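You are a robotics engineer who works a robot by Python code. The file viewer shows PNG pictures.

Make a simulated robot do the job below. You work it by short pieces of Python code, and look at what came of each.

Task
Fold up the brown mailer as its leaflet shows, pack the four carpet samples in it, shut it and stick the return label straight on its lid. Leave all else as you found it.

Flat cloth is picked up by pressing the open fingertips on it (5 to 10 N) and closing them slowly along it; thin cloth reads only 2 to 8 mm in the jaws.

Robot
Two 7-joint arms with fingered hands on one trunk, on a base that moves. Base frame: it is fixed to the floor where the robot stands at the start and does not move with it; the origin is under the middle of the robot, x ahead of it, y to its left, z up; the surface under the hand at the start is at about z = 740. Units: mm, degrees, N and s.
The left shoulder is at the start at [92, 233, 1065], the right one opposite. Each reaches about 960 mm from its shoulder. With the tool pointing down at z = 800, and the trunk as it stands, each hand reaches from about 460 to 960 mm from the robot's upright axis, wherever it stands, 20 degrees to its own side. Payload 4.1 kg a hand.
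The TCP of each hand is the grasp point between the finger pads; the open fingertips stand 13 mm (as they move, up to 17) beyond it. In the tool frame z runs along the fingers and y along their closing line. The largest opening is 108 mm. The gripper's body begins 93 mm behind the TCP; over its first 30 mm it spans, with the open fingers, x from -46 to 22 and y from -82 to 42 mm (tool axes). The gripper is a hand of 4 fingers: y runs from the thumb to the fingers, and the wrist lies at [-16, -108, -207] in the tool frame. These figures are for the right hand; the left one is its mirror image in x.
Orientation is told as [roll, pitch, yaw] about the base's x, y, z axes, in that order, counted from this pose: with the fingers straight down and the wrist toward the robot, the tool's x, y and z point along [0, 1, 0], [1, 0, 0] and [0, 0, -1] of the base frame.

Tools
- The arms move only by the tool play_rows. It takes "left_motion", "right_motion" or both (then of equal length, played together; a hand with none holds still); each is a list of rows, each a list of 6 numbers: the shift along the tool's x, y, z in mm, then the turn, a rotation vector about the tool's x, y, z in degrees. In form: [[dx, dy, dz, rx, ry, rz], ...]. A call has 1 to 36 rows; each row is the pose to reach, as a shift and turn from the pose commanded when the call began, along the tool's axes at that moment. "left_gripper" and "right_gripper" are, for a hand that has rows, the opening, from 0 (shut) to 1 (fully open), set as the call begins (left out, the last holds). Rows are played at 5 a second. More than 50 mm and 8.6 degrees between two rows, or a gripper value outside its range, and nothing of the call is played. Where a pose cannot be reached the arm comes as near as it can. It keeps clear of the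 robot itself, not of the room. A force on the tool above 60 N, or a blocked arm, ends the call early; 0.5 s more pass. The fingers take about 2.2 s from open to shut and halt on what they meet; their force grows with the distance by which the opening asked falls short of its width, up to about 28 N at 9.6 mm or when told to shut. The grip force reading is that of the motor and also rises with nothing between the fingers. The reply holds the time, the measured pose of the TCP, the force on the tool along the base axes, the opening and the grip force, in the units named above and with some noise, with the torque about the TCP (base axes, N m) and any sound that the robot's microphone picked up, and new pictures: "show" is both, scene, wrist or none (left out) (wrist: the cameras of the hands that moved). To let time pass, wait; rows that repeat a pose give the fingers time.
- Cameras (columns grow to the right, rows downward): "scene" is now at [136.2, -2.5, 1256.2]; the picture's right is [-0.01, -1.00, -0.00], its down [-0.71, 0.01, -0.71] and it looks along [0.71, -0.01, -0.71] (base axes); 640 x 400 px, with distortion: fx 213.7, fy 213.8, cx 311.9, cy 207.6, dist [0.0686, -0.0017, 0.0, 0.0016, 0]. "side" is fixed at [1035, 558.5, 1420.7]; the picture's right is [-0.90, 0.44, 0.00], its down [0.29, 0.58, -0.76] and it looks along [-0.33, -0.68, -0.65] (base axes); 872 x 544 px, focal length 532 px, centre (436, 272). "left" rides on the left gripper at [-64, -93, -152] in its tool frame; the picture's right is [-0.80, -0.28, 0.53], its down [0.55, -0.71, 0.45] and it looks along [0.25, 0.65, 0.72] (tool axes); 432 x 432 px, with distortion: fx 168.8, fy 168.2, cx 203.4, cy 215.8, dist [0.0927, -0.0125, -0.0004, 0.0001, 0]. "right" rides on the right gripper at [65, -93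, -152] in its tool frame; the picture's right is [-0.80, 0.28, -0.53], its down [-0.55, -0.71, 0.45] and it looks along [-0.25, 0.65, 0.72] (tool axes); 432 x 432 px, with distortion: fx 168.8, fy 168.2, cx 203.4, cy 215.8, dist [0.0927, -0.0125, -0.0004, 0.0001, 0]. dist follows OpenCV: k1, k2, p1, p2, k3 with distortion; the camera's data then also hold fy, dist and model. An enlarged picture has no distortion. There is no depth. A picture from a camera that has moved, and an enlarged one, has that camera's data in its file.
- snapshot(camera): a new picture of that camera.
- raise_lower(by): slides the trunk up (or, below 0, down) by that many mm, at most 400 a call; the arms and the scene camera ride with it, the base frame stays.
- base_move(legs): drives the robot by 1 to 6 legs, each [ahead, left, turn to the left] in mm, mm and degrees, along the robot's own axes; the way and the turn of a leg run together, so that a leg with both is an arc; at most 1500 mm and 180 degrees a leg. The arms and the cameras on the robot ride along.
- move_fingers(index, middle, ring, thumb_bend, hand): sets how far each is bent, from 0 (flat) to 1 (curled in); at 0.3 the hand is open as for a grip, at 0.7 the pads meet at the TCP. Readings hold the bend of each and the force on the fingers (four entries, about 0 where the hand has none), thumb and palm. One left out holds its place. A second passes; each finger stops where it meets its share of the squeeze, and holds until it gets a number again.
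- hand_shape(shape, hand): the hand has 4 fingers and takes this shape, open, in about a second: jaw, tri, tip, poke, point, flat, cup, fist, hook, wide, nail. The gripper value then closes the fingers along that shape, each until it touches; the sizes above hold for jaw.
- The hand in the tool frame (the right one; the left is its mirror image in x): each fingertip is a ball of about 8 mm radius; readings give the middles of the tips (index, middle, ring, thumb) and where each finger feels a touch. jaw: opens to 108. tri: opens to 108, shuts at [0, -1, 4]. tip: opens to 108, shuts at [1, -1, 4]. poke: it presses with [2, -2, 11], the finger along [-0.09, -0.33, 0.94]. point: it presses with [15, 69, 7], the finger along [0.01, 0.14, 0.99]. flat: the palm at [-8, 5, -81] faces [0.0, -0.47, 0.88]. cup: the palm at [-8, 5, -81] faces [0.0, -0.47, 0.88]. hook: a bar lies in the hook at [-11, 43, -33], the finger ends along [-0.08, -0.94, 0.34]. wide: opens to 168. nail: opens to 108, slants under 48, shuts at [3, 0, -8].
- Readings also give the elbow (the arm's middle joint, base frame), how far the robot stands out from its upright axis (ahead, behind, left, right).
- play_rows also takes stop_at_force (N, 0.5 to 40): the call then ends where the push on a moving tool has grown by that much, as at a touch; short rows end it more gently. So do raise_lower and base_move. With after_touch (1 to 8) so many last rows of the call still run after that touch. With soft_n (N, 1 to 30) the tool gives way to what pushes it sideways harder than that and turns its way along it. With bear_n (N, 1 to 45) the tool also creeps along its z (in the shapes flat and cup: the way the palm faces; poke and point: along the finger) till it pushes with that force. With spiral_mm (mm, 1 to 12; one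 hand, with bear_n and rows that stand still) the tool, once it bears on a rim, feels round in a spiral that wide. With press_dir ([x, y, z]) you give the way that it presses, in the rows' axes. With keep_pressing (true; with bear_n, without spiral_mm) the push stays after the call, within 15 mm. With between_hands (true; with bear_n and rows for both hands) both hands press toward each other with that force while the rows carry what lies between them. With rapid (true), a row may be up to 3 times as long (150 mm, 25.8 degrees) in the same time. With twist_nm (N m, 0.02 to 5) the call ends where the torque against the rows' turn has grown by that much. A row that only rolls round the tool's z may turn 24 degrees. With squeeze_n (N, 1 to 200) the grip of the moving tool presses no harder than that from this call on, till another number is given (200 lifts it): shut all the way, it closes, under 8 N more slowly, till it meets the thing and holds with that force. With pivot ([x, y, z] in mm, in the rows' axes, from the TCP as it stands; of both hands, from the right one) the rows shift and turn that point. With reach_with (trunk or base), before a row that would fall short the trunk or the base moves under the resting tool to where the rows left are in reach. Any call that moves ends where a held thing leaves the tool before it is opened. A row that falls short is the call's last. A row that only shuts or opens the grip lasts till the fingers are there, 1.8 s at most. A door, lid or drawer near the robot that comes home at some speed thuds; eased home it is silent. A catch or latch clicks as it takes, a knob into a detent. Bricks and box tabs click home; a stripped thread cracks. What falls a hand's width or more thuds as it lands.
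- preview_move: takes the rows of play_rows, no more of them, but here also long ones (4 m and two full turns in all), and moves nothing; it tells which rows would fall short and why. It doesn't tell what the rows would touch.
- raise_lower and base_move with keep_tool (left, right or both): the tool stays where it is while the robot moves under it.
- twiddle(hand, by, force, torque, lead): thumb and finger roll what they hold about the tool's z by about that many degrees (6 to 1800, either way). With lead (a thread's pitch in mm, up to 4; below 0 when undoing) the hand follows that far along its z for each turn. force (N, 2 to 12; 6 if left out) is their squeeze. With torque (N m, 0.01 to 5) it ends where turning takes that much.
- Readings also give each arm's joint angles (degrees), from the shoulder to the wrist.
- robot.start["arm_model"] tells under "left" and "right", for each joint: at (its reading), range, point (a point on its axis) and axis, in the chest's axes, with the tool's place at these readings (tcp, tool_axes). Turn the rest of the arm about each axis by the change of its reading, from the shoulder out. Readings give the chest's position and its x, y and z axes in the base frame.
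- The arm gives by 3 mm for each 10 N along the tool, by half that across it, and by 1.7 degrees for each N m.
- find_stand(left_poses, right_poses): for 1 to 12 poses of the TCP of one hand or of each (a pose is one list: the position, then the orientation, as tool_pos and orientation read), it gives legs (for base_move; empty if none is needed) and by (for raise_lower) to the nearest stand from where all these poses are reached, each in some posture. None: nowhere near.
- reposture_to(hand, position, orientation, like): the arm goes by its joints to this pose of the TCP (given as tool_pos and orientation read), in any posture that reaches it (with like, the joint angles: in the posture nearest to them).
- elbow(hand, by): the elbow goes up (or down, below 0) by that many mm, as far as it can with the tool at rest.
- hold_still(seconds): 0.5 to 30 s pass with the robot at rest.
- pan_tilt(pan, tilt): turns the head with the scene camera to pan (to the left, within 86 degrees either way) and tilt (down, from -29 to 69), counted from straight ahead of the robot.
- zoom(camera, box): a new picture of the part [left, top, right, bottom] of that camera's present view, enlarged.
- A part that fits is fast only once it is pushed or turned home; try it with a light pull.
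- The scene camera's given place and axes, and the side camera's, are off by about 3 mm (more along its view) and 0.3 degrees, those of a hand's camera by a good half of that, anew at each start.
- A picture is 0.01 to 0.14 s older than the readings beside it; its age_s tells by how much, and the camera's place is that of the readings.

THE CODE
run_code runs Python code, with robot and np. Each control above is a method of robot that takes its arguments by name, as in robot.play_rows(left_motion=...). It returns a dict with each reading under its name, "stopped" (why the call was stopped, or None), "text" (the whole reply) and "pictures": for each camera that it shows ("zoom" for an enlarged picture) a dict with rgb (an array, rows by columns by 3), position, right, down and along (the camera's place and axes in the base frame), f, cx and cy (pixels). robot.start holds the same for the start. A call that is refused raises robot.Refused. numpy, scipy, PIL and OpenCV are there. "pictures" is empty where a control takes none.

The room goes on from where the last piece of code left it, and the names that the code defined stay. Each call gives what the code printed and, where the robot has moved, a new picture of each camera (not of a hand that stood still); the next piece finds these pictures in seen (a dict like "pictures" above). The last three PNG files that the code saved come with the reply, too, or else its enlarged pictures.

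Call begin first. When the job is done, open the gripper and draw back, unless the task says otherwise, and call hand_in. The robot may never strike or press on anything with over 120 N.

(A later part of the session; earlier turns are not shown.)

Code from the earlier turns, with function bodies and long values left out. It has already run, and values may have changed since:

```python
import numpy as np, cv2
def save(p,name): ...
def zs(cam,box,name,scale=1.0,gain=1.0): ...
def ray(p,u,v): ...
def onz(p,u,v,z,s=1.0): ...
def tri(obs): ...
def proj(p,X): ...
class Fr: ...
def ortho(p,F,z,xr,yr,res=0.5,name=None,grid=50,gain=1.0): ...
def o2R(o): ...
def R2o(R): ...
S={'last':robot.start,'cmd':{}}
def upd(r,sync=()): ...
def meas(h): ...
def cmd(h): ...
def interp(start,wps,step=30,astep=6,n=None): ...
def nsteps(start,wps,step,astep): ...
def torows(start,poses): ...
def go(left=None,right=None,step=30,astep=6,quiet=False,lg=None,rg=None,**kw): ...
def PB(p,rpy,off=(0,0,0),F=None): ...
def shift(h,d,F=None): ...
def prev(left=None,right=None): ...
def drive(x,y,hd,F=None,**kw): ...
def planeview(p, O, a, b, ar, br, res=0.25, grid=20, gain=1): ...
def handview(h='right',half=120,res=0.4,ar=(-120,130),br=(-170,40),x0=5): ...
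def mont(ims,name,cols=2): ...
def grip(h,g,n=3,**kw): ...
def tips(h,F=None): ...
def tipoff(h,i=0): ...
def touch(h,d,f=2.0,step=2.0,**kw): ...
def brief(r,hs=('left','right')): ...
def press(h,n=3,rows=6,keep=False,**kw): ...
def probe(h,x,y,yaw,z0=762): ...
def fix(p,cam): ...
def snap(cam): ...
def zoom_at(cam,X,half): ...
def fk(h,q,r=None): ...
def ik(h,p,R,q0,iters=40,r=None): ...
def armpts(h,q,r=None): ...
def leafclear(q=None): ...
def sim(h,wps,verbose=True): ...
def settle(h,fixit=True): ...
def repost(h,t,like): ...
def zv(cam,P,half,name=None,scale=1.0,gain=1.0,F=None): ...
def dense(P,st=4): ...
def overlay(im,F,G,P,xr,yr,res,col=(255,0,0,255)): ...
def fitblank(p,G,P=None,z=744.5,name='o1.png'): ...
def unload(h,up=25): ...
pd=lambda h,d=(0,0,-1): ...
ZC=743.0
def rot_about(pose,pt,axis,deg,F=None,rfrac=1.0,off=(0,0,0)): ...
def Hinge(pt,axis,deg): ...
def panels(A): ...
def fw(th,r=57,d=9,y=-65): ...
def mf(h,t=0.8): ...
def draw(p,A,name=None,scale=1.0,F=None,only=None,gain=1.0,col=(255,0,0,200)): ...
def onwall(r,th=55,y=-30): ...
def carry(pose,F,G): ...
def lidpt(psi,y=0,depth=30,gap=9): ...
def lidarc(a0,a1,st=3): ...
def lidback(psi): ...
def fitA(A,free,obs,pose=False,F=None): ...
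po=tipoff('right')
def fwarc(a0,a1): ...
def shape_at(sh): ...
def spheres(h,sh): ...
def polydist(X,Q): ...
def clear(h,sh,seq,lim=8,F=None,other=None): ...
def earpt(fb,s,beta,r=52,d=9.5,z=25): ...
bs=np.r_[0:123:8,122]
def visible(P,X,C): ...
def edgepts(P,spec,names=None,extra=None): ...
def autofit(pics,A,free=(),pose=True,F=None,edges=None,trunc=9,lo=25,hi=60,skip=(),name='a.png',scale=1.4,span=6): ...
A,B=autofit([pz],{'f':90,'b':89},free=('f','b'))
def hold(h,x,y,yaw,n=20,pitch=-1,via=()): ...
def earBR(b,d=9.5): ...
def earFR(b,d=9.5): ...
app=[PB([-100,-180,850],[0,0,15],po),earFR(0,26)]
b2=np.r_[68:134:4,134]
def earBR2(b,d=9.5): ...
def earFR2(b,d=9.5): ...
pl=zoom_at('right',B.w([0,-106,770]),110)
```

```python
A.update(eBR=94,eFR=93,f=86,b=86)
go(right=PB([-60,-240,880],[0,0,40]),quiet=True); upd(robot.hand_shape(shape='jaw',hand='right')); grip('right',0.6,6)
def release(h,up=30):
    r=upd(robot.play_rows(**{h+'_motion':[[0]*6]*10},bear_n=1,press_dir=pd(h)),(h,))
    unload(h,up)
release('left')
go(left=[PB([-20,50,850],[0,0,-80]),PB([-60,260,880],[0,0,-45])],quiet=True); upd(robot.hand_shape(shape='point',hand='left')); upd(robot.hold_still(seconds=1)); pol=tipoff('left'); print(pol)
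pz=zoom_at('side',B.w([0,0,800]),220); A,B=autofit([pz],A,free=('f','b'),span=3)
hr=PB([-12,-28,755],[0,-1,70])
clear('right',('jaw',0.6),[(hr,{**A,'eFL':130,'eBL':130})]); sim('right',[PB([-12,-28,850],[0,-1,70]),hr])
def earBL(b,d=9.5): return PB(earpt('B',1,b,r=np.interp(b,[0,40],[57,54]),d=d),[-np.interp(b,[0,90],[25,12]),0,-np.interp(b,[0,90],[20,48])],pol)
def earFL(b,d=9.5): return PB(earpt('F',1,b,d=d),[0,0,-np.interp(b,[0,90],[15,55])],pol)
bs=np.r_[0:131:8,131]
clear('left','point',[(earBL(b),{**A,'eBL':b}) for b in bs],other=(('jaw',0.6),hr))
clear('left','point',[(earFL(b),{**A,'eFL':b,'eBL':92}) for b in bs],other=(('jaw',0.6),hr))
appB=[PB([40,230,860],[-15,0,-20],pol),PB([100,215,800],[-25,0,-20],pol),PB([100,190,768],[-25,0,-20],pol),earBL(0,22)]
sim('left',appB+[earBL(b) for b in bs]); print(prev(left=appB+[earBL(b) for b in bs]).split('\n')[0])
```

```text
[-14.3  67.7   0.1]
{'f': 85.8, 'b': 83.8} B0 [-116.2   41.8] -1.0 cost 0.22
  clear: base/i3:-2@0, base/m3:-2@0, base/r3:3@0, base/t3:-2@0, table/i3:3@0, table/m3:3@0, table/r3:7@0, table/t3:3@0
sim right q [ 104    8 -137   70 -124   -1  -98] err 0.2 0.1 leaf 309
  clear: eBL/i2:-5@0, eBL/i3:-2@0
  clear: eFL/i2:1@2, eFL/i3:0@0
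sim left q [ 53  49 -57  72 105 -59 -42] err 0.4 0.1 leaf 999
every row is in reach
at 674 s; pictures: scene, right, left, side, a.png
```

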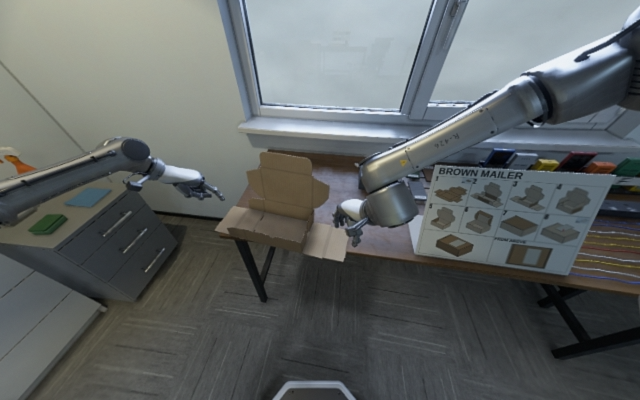

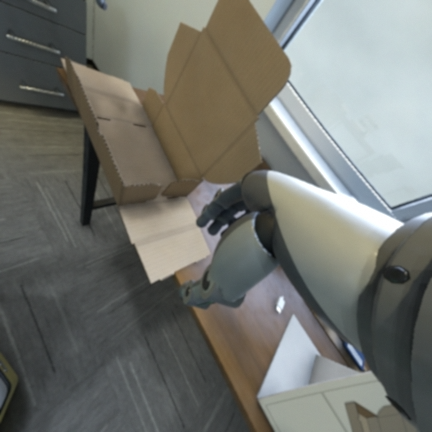

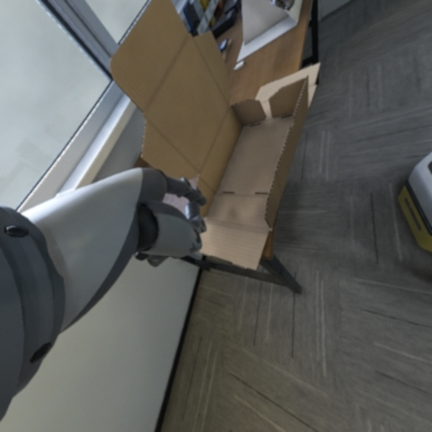

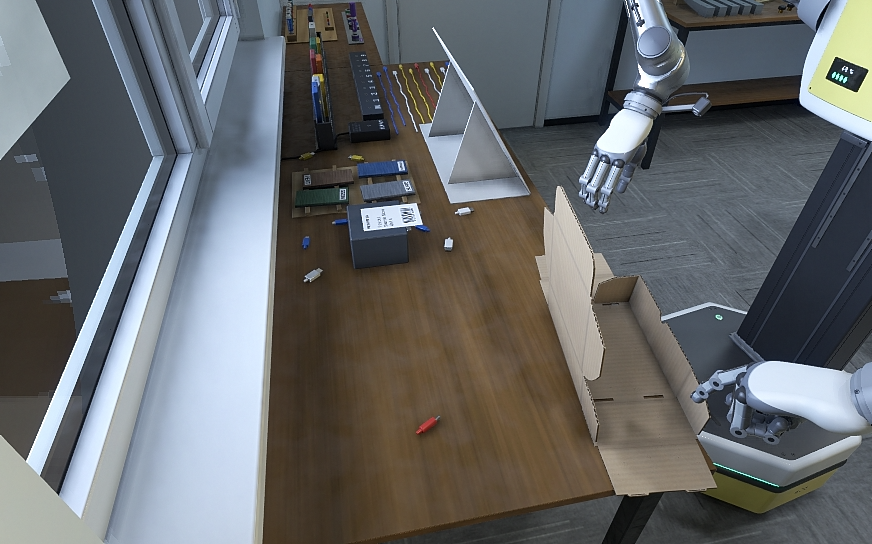

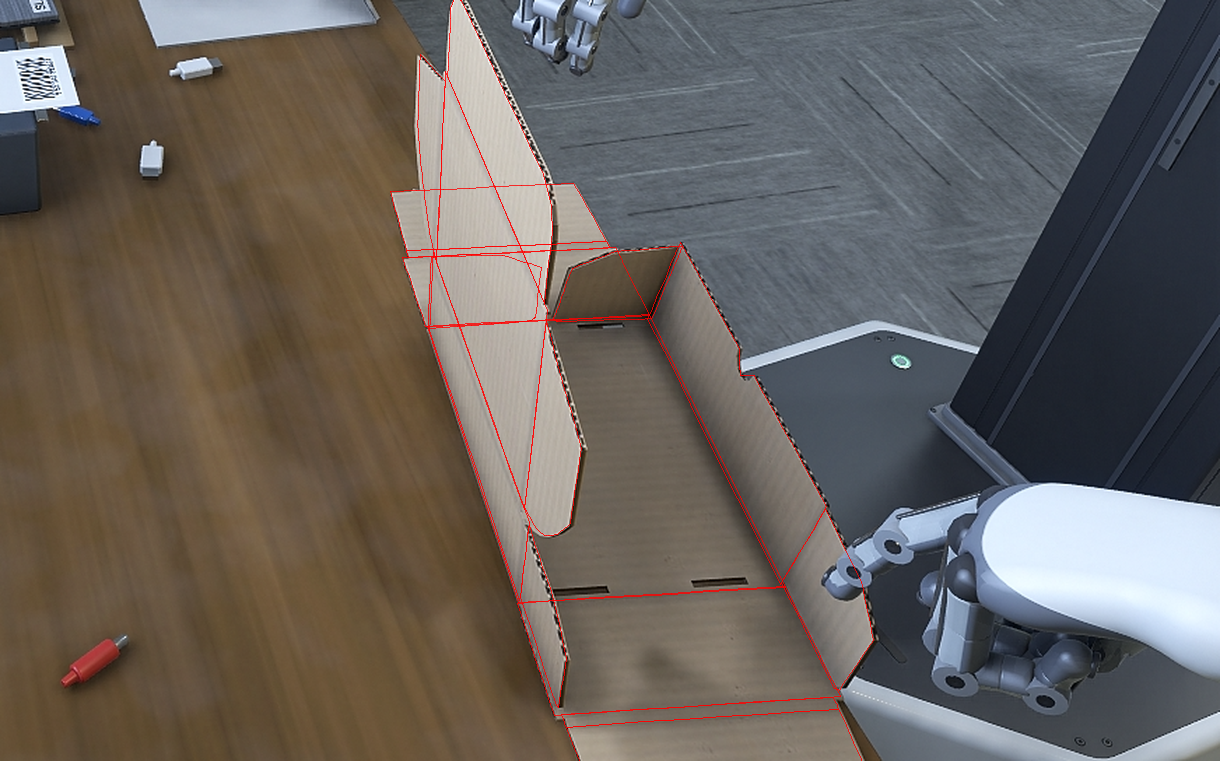

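```python
hr=PB([-12,-28,755],[0,-1,56]); clear('right',('jaw',0.6),[(hr,{**A,'eFL':131,'eBL':131,'b':95,'f':95})])
hold('right',-12,-28,56,16)
go(left=appB[:2],quiet=True); settle('left'); go(left=appB[2:],step=10,quiet=True)
go(left=[earBL(b) for b in np.r_[-4:131:4,131]],quiet=True); print(mf('left',1.5),S['last']['left_finger forces'])
go(left=[earBL(b) for b in np.arange(124,59,-6)],quiet=True); go(left=shift('left',[-10,30,70]),quiet=True); upd(robot.hold_still(seconds=0.7))
pl=zoom_at('right',B.w([0,106,770]),110); draw(pl,{**A,'eBL':90},'a.png',2,gain=1.5)
pz=zoom_at('side',B.w([0,60,780]),140); draw(pz,{**A,'eBL':90},'c.png',1.4)
```

```text
clear: base/i3:-2@0, base/m3:-2@0, base/r3:3@0, base/t3:-2@0, table/i3:3@0, table/m3:3@0, table/r3:7@0, table/t3:3@0
sim right q [ 100   17 -122   76 -116   18 -108] err 0.3 0.1 leaf 311
right B [-15.7 -28.4 755.5] rpyB [-0.1 -0.4 55.9] F [ 0.4  1.2 15.9] w 64.6 ff [0.2, 1.5, 0.0, 0.1, 13.1, 0.0] q [  96   16 -120   75 -120   20 -107]
[-0.3  1.   0. ] [0.8, 0.1, 0.0, 0.0, 0.0, 0.0]
at 704 s; pictures: scene, right, left, side, a.png, c.png
```

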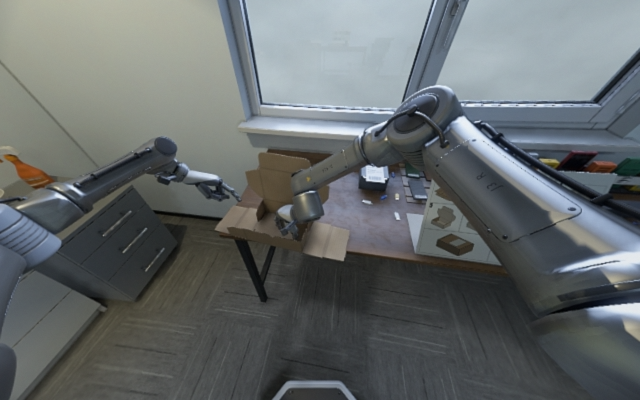

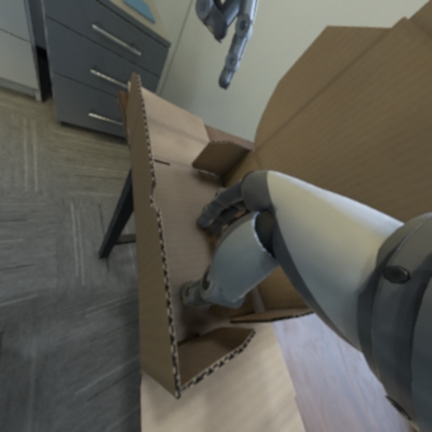

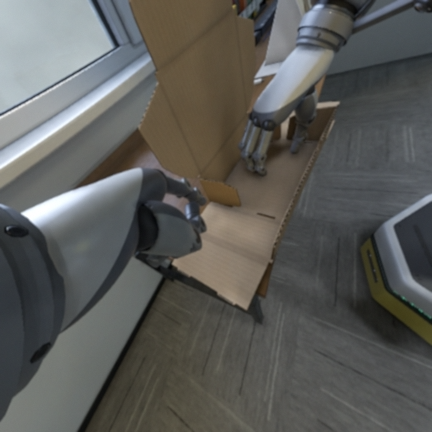

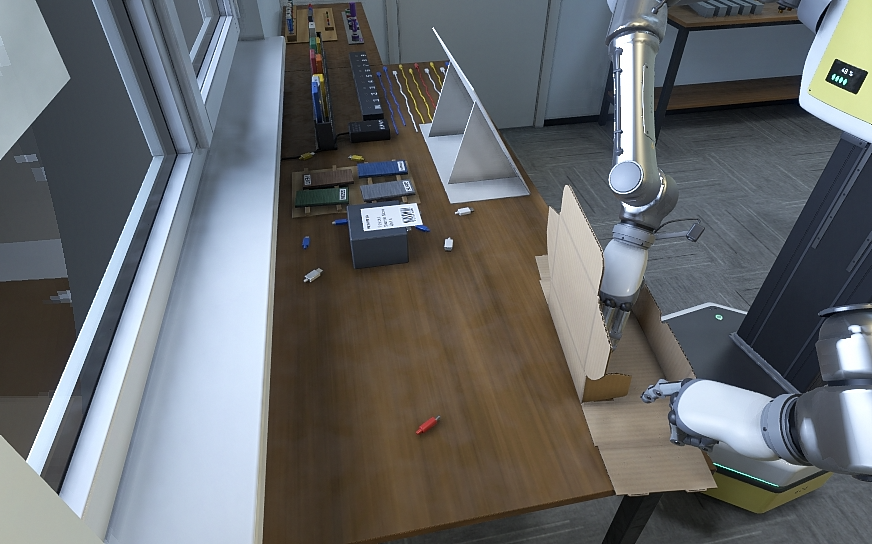

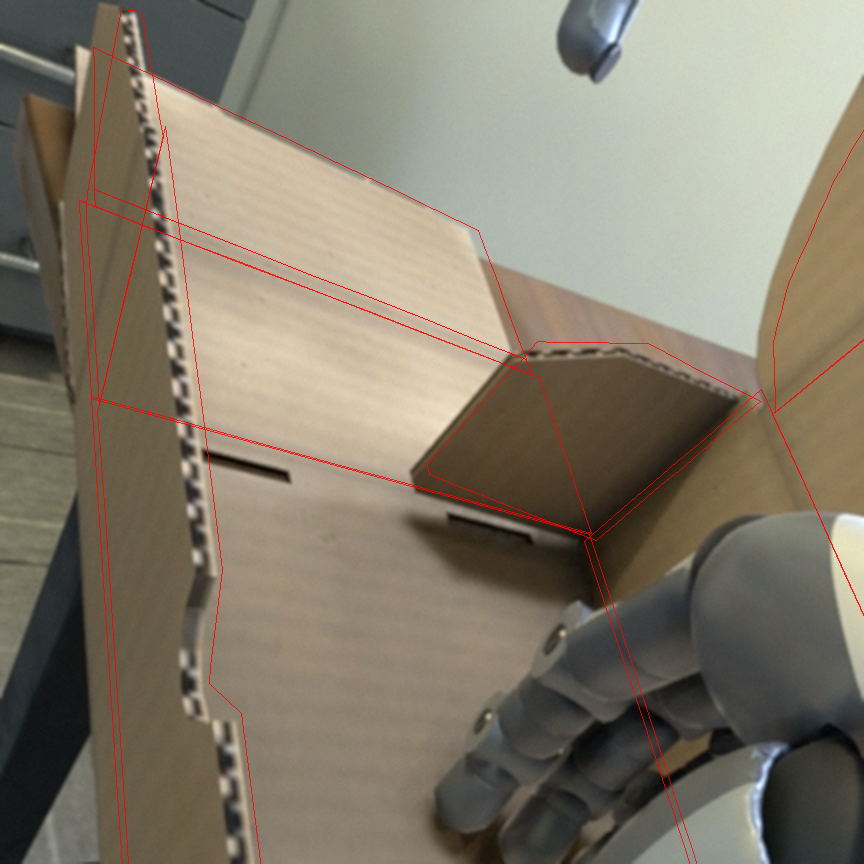

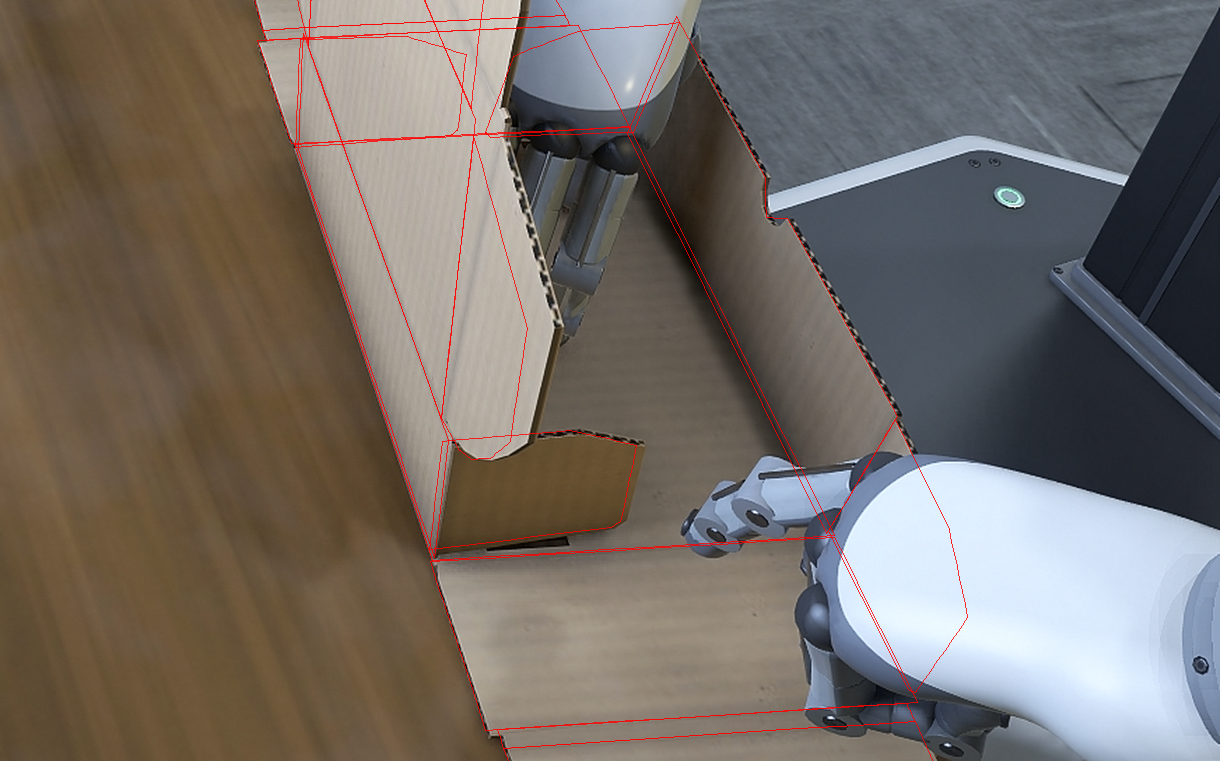

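```python
A.update(eBL=93,b=88)
app=[PB([-103,175,850],[0,0,-15],pol),earFL(0,28)]
clear('left','point',[(p,A) for p in interp(cmd('left'),app,10)]); sim('left',app+[earFL(b) for b in bs])
go(left=app[:1],quiet=True); settle('left'); go(left=app[1:],step=12,quiet=True)
go(left=[earFL(b) for b in np.r_[-4:131:4,131]],quiet=True); print(mf('left',1.5),S['last']['left_finger forces'])
go(left=[earFL(b) for b in np.arange(124,59,-6)],quiet=True); go(left=[shift('left',[-10,30,70]),PB([-80,300,860],[0,0,-40],pol)],quiet=True); upd(robot.hold_still(seconds=0.7))
A.update(eFL=92)
pz=zoom_at('side',B.w([0,40,780]),170); A,_=autofit([pz],A,free=('f','b','eFL','eBL'),pose=False,span=3,name='c.png')
pl=zoom_at('right',B.w([0,106,770]),110); draw(pl,A,'a.png',2,gain=1.5)
```

```text
clear: 
sim left q [ 51  61 -66  94  99 -45 -41] err 0.1 0.0 leaf 999
[0.6 0.9 0.2] [0.7, 0.0, 0.0, 0.0, 0.1, 0.0]
{'f': 84.6, 'b': 86.3, 'eFL': 90.6, 'eBL': 90.2} B0 [-116.2   41.8] -1.0 cost 0.32
at 725 s; pictures: scene, left, side, c.png, a.png
```

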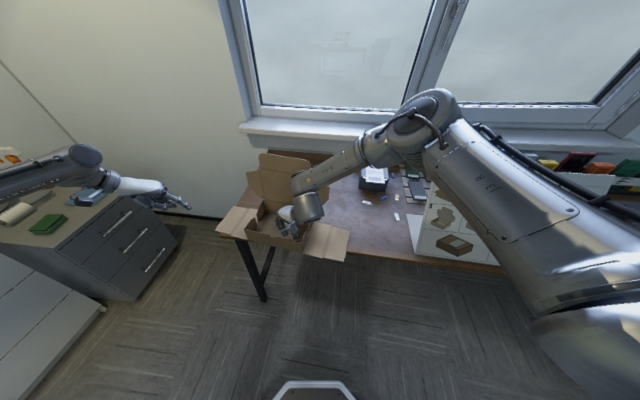

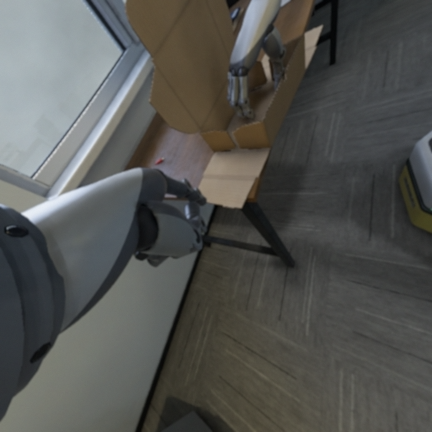

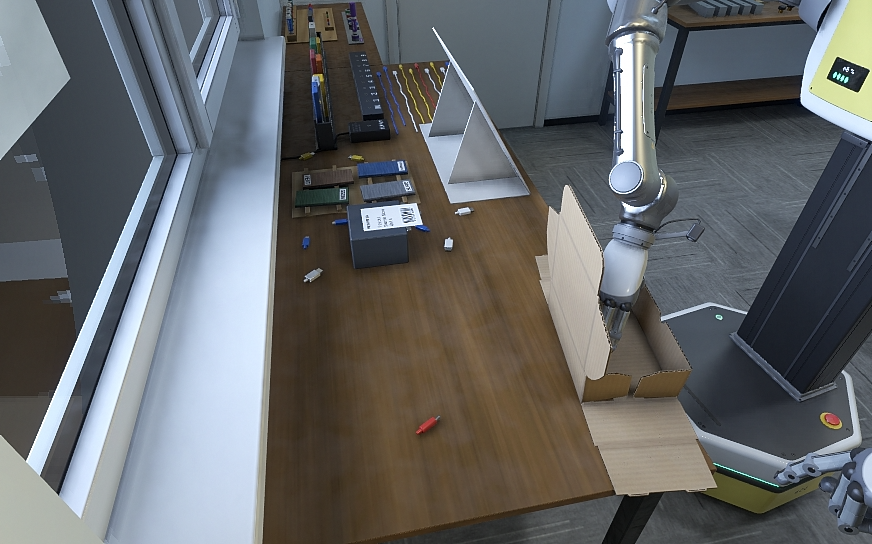

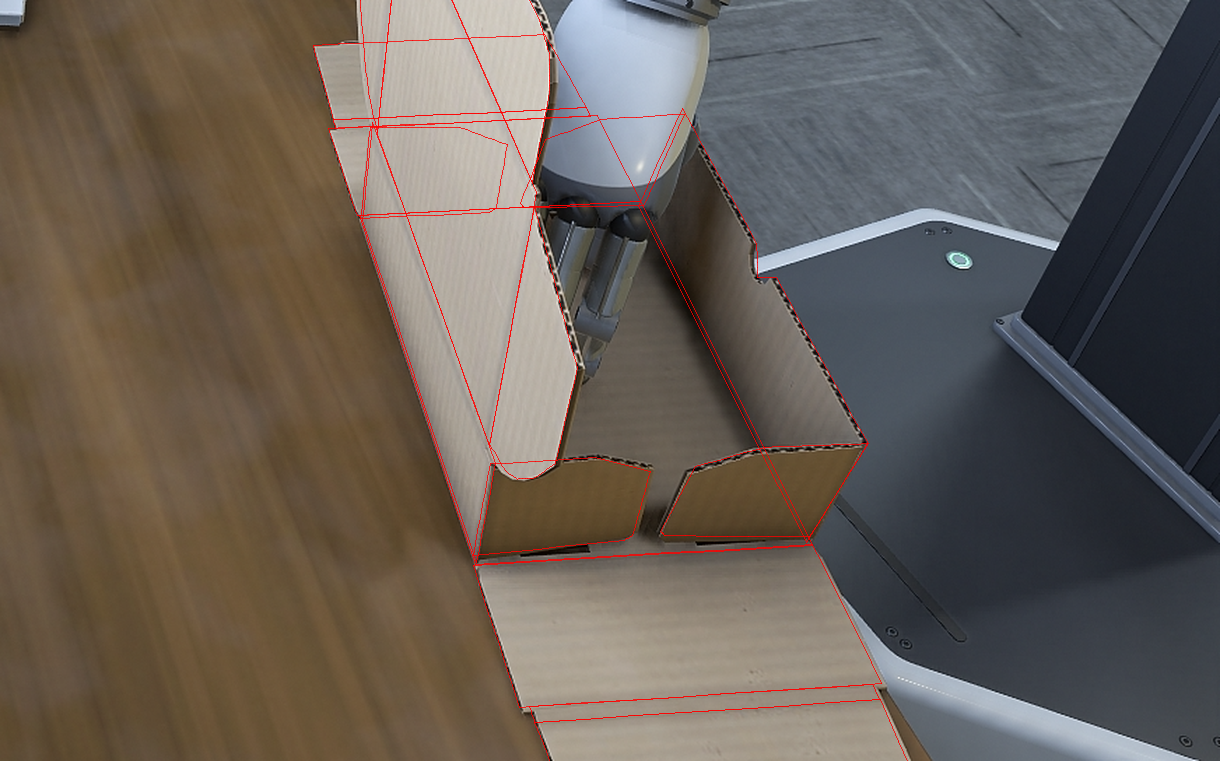

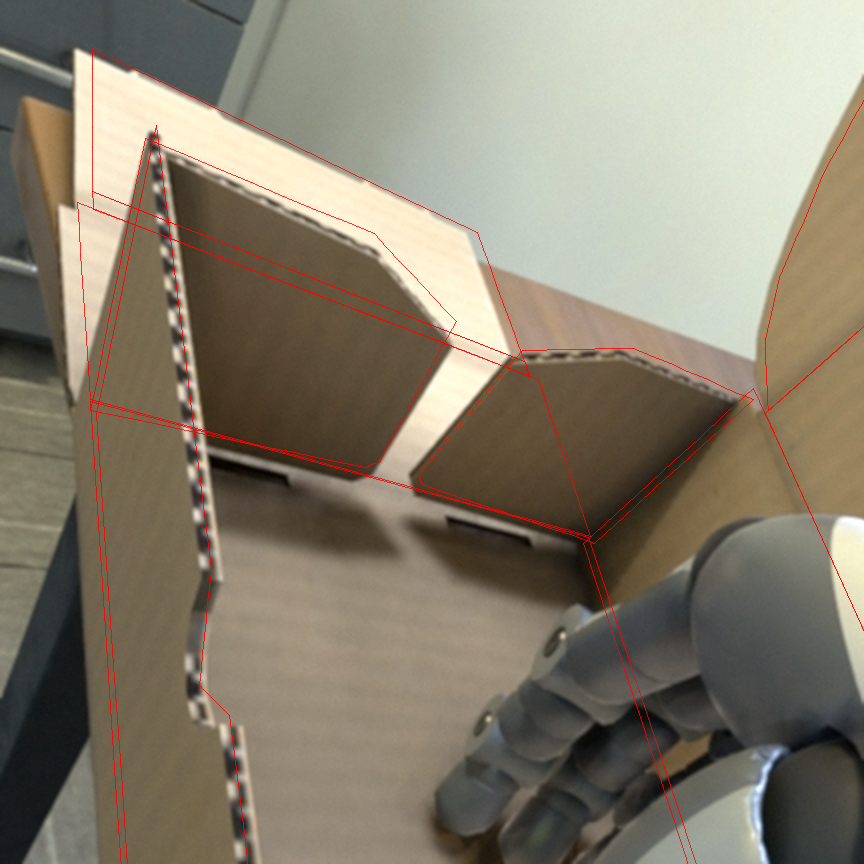

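```python
r=press('right',22,10,keep=True,press_dir=pd('right')); brief(r,['right'])
upd(robot.hand_shape(shape='nail',hand='left')); grip('left',0.42,8); tol=tipoff('left',3); print(tol)
ps=zoom_at('side',B.w([0,240,741]),90); ortho(ps,B,741,(-130,120),(150,320),0.25,'a.png',20)
def sidept(s,th,x=-25,r=131,d=9.5):
    m=np.radians(th); return [x,s*(108.5+r*np.cos(m)+d*np.sin(m)),ZC+r*np.sin(m)-d*np.cos(m)]
def sideL(th): return PB(sidept(1,th,r=np.interp(th,[0,20],[133,128])),[0,np.interp(th,[0,20,90],[-25,-25,0]),-88],tol)
app=[PB([-25,290,800],[0,-25,-88],tol),PB([-25,275,731],[0,-25,-88],tol),PB([-25,242,731],[0,-25,-88],tol)]
ths=np.r_[0:100:5,100]
clear('left','nail',[(sideL(t),{**A,'sL':min(t,90),'tL':max(0,t-90),'iL':max(0,t-90)}) for t in ths[2:]],other=(('jaw',0.6),))
sim('left',app+[sideL(t) for t in ths]); print(prev(left=app+[sideL(t) for t in ths]).split('\n')[0])
```

```text
right B [-14.6 -28.2 755.5] rpyB [-0.1 -0.5 56. ] F [ 0.4  1.6 21.7] w 64.3 ff [0.0, 4.7, 0.1, 0.0, 16.6, 0.1] q [  96   16 -120   75 -120   20 -107]
[  2.1 -31.   -9. ]
  clear: iL/t2:8@1, iL/t3:1@18, table/t2:5@0, table/t3:5@0
sim left q [  92  -12  114   63  -63 -108 -137] err 39.3 7.1 leaf 999
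left hand would fall short: row 1, 2, 3, 4, 5, 6, 7, 8, 9 (row 1: the arm is stretched; short by 46.0 mm and 16.0 degrees; another posture of the arm reaches the last pose; with reach_with the robot looks for a place from which the rows are in reach)
at 731 s; pictures: scene, left, side, a.png
```

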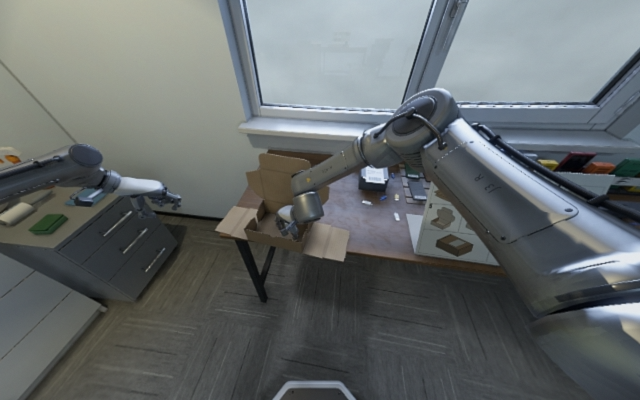

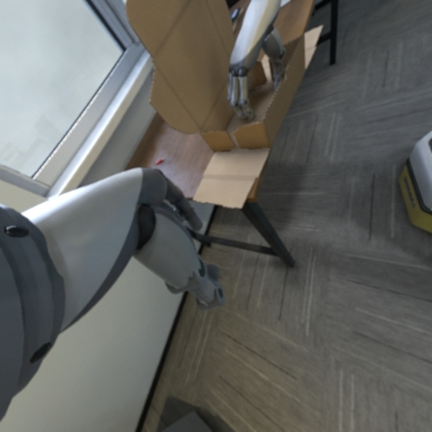

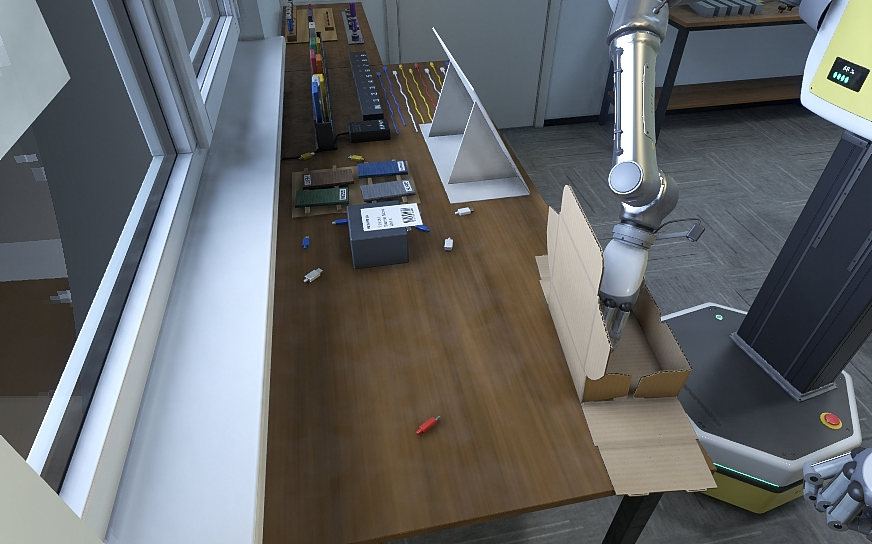

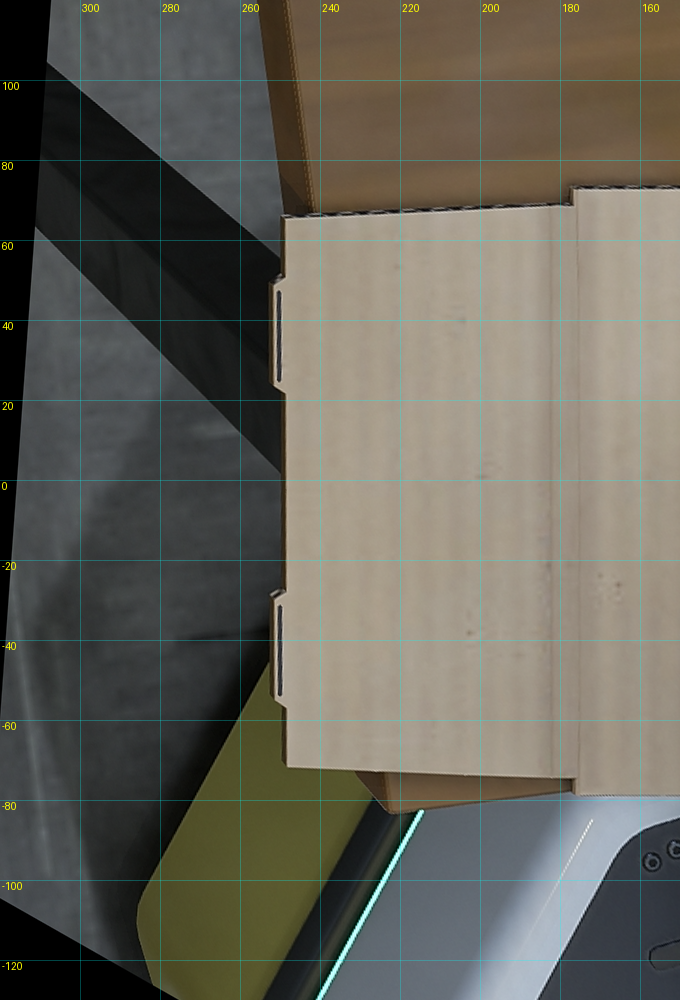

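```python
def sideL(th): return PB(sidept(1,th,x=-52,r=np.interp(th,[0,20],[131,127])),[np.interp(th,[20,90],[0,0]),np.interp(th,[0,20,90],[-22,-22,0]),np.interp(th,[10,70],[-55,-80])],tol)
app=[PB([-75,275,800],[0,-22,-55],tol),PB([-72,268,731],[0,-22,-55],tol),PB([-52,239.5,731],[0,-22,-55],tol)]
clear('left','nail',[(sideL(t),{**A,'sL':min(t,90),'tL':max(0,t-90),'iL':max(0,t-90)}) for t in ths],other=(('jaw',0.6),))
sim('left',app+[sideL(t) for t in ths]); print(prev(left=app+[sideL(t) for t in ths]).split('\n')[0])
```

```text
clear: iL/i3:3@0, iL/t2:0@2, iL/t3:0@20, tL/i3:5@0, table/i3:7@0, table/t2:-16@0, table/t3:-16@0
sim left q [ 59  56 -59  95 107 -65 -54] err 0.4 0.1 leaf 999
every row is in reach
at 731 s; pictures: scene, side
```

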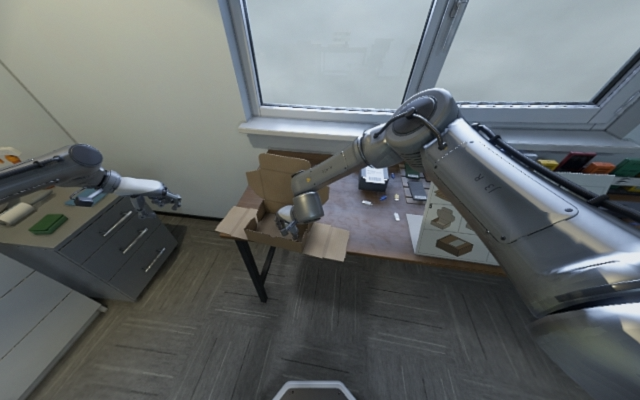

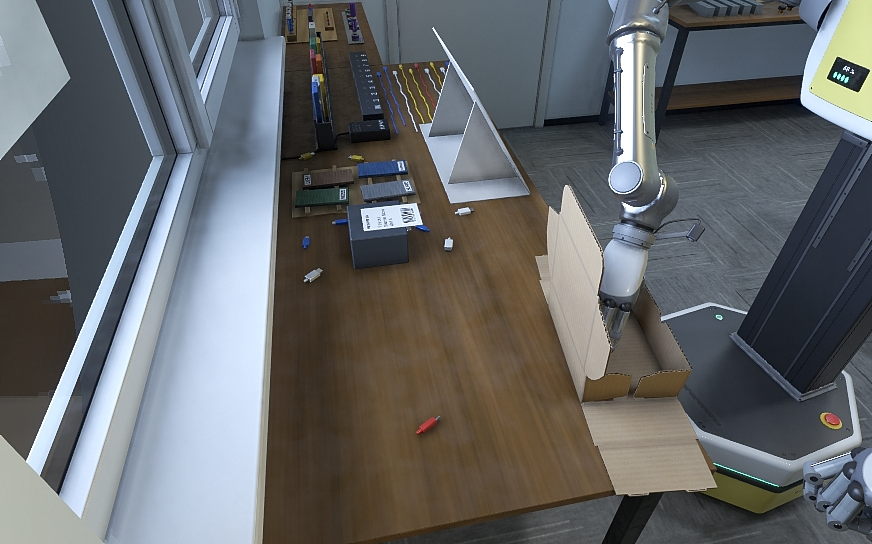

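```python
def sideL(th): return PB(sidept(1,th,x=-52,r=np.interp(th,[0,20],[131,128.5])),[0,np.interp(th,[0,20,90],[-25,-25,0]),np.interp(th,[10,70],[-57,-80])],tol)
app=[PB([-72,272,800],[0,-25,-57],tol),PB([-70,268,732],[0,-25,-57],tol),PB([-52,240,732],[0,-25,-57],tol)]
go(left=app[0],quiet=True); settle('left'); r=go(left=app[1:],step=6,stop_at_force=4); print(tips('left')[[0,3]])
zv('side',[-50,240,741],70,'a.png')
if not r['stopped']:
    for a0,a1 in ((0,20),(24,40),(44,60)):
        go(left=[sideL(t) for t in np.arange(a0,a1+1,4)],quiet=True); print(a1,mf('left'),S['last']['left_finger forces'])
    pz=zoom_at('side',B.w([0,100,790]),170); draw(pz,{**A,'sL':55,'tL':5,'iL':5},'c.png',1.4)
```

```text
left B [-37.  212.1 735.7] rpyB [  0.3 -25.1 -57.4] F [-0.1  0.3  0.1] w 46.4 ff [0.0, 0.0, 0.0, 0.0, 0.0, 0.0] q [ 41  50 -41  57 130 -64 -90]
[[-24.8 192.4 755.1]
 [-52.5 240.1 730.7]]
20 [-0.4  0.8 -0.8] [0.0, 0.1, 0.0, 0.0, 0.8, 0.0]
40 [ 0.1  0.3 -0.7] [0.0, 0.0, 0.1, 0.0, 0.9, 0.1]
60 [ 0.4  1.2 -0.3] [0.1, 0.1, 0.0, 0.0, 1.0, 0.0]
at 744 s; pictures: scene, left, side, a.png, c.png
```

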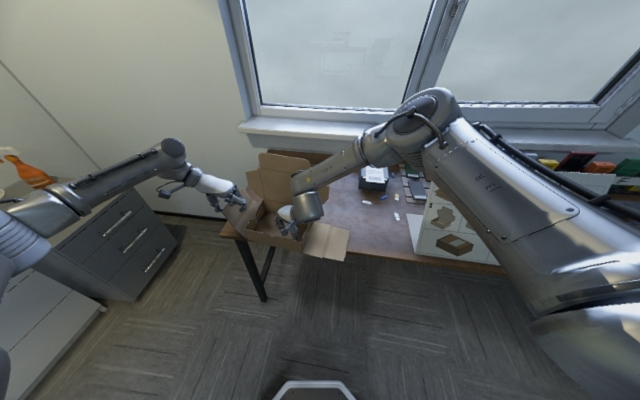

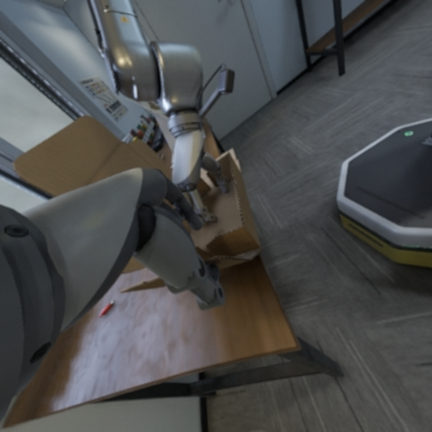

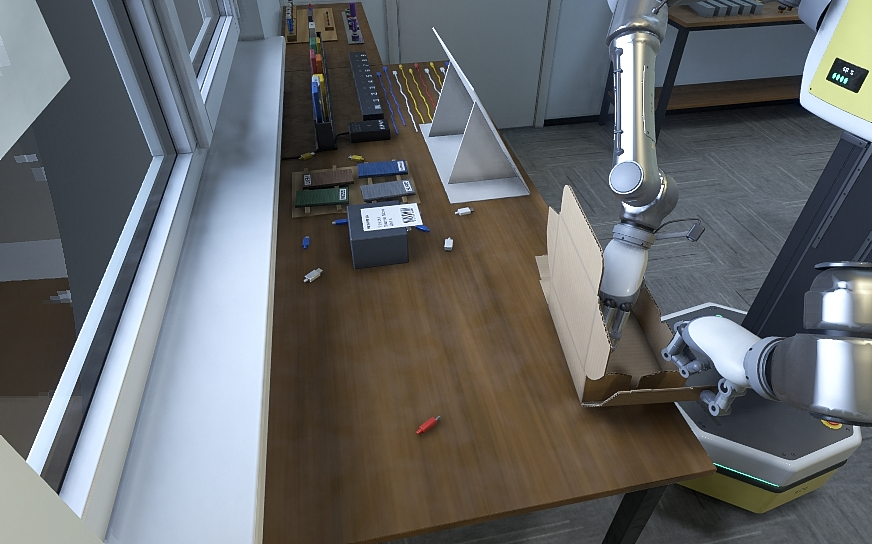

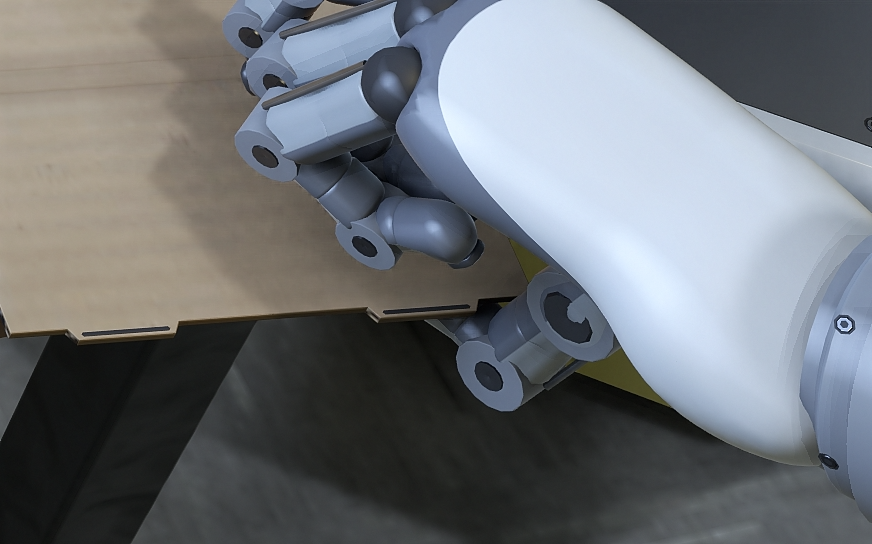

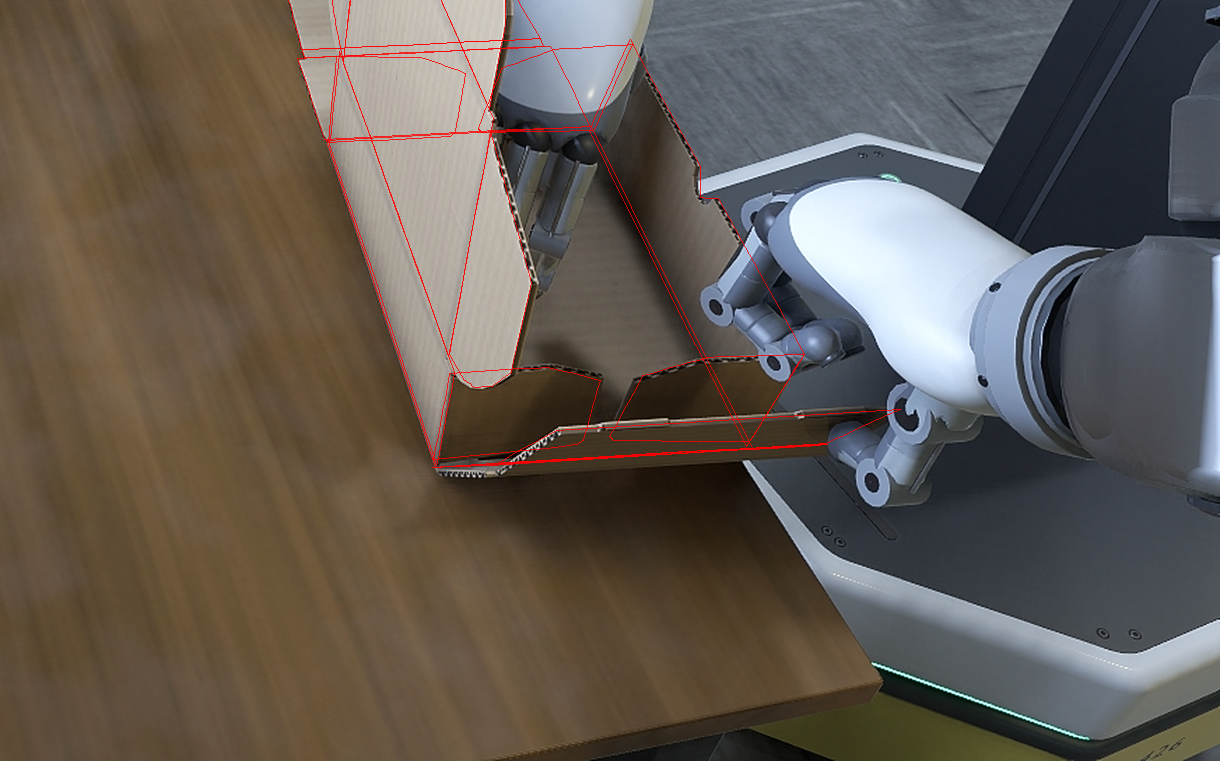

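```python
for a0,a1 in ((64,88),(92,100),(104,108)):
    go(left=[sideL(t) for t in np.arange(a0,a1+1,4)],quiet=True); print(a1,mf('left'),S['last']['left_finger forces'])
pz=zoom_at('side',B.w([0,100,800]),130); draw(pz,{**A,'sL':90,'tL':15,'iL':15},'c.png',1.4)
pl=zoom_at('right',B.w([0,106,800]),130); draw(pl,{**A,'sL':90,'tL':15,'iL':15},'a.png',2,gain=1.5)
```

```text
88 [ 0.2  0.7 -0.2] [0.0, 0.1, 0.0, 0.0, 0.7, 0.0]
100 [0.1 1.2 0.3] [0.1, 0.0, 0.0, 0.0, 1.0, 0.0]
108 [0.2 1.9 1.1] [0.1, 0.0, 0.0, 0.1, 2.1, 0.0]
at 750 s; pictures: scene, left, side, c.png, a.png
```

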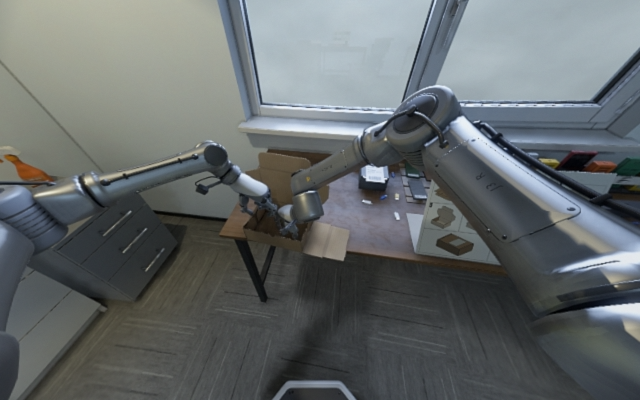

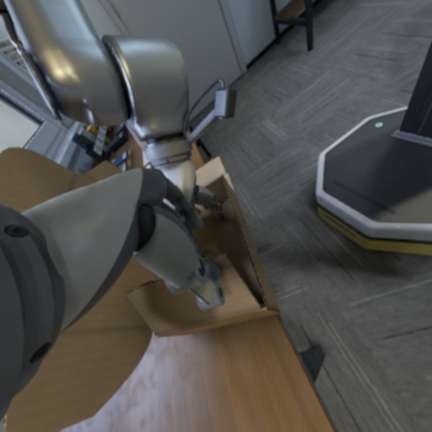

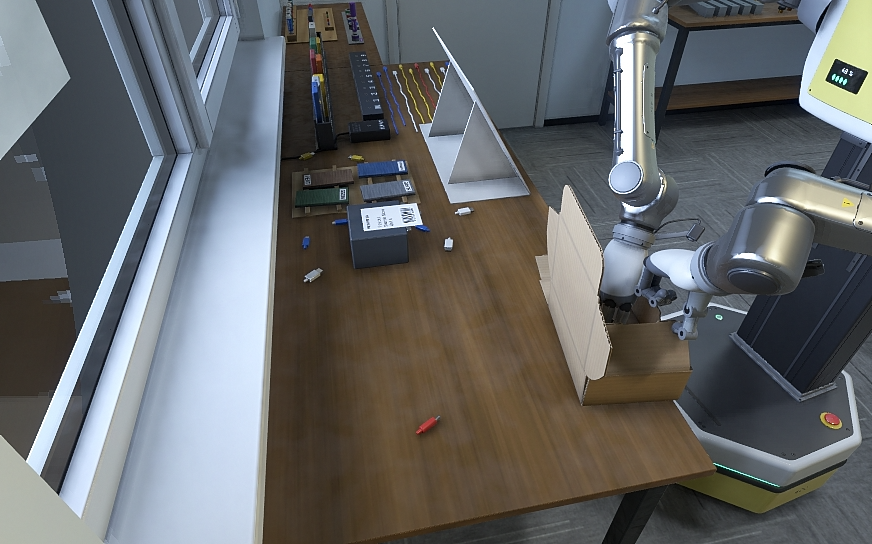

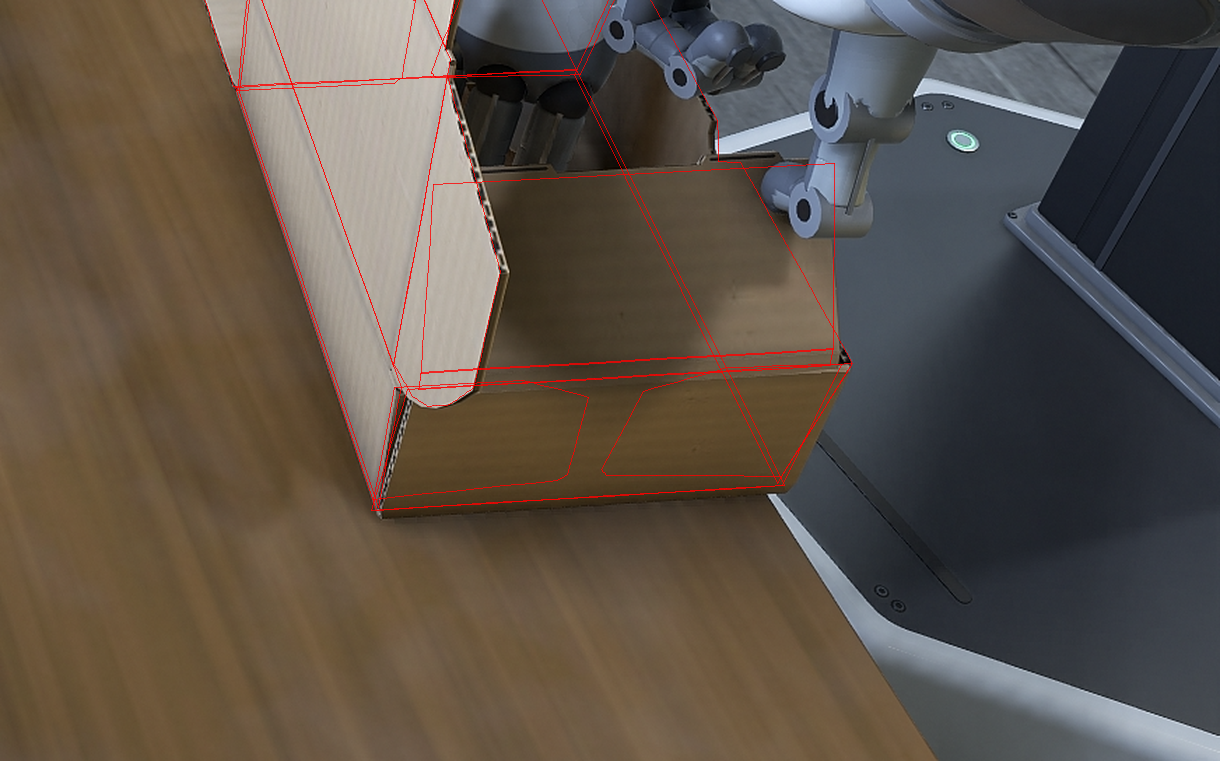

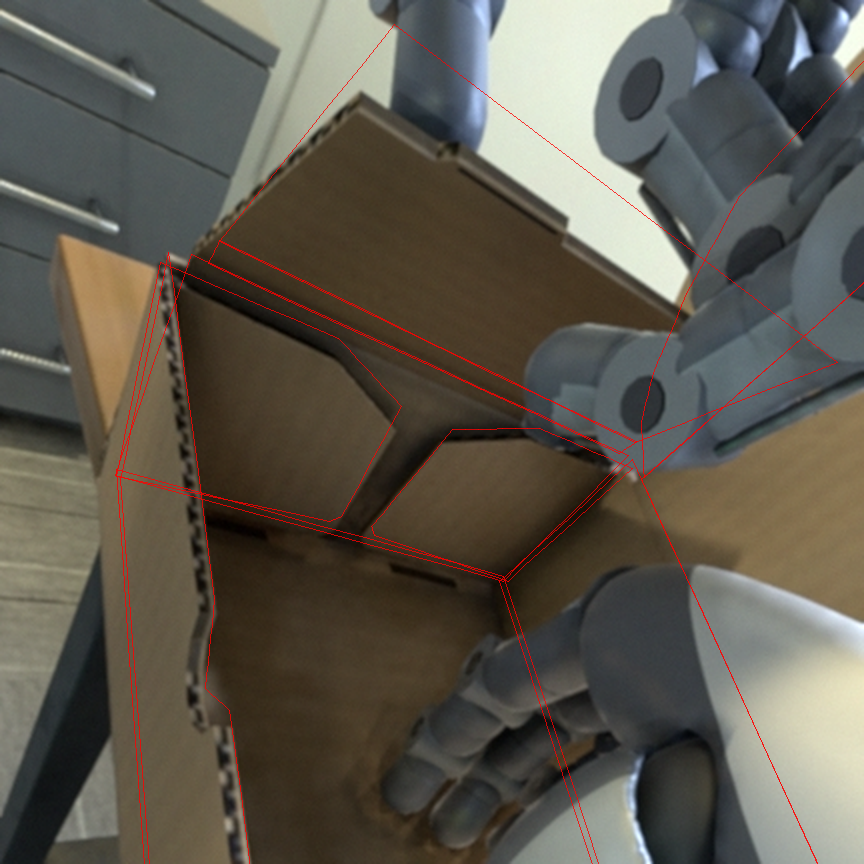

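```python
go(left=[sideL(t) for t in np.arange(104,51,-4)],quiet=True); go(left=shift('left',[-10,10,50]),quiet=True); go(left=PB([-80,300,900],[0,0,-50]),quiet=True)
upd(robot.hand_shape(shape='jaw',hand='left')); grip('left',0.6,6)
pz=zoom_at('side',B.w([0,100,800]),150)
A.update(sL=60,tL=15,iL=3); A,_=autofit([pz,snap('left')],A,free=('sL','tL'),pose=False,span=8,name='c.png')
pl=zoom_at('left',B.w([0,126,800]),130); draw(pl,A,'a.png',2,gain=1.5)
```

```text
{'sL': 53.5, 'tL': 10.2} B0 [-116.2   41.8] -1.0 cost 0.29
at 759 s; pictures: scene, left, side, c.png, a.png
```

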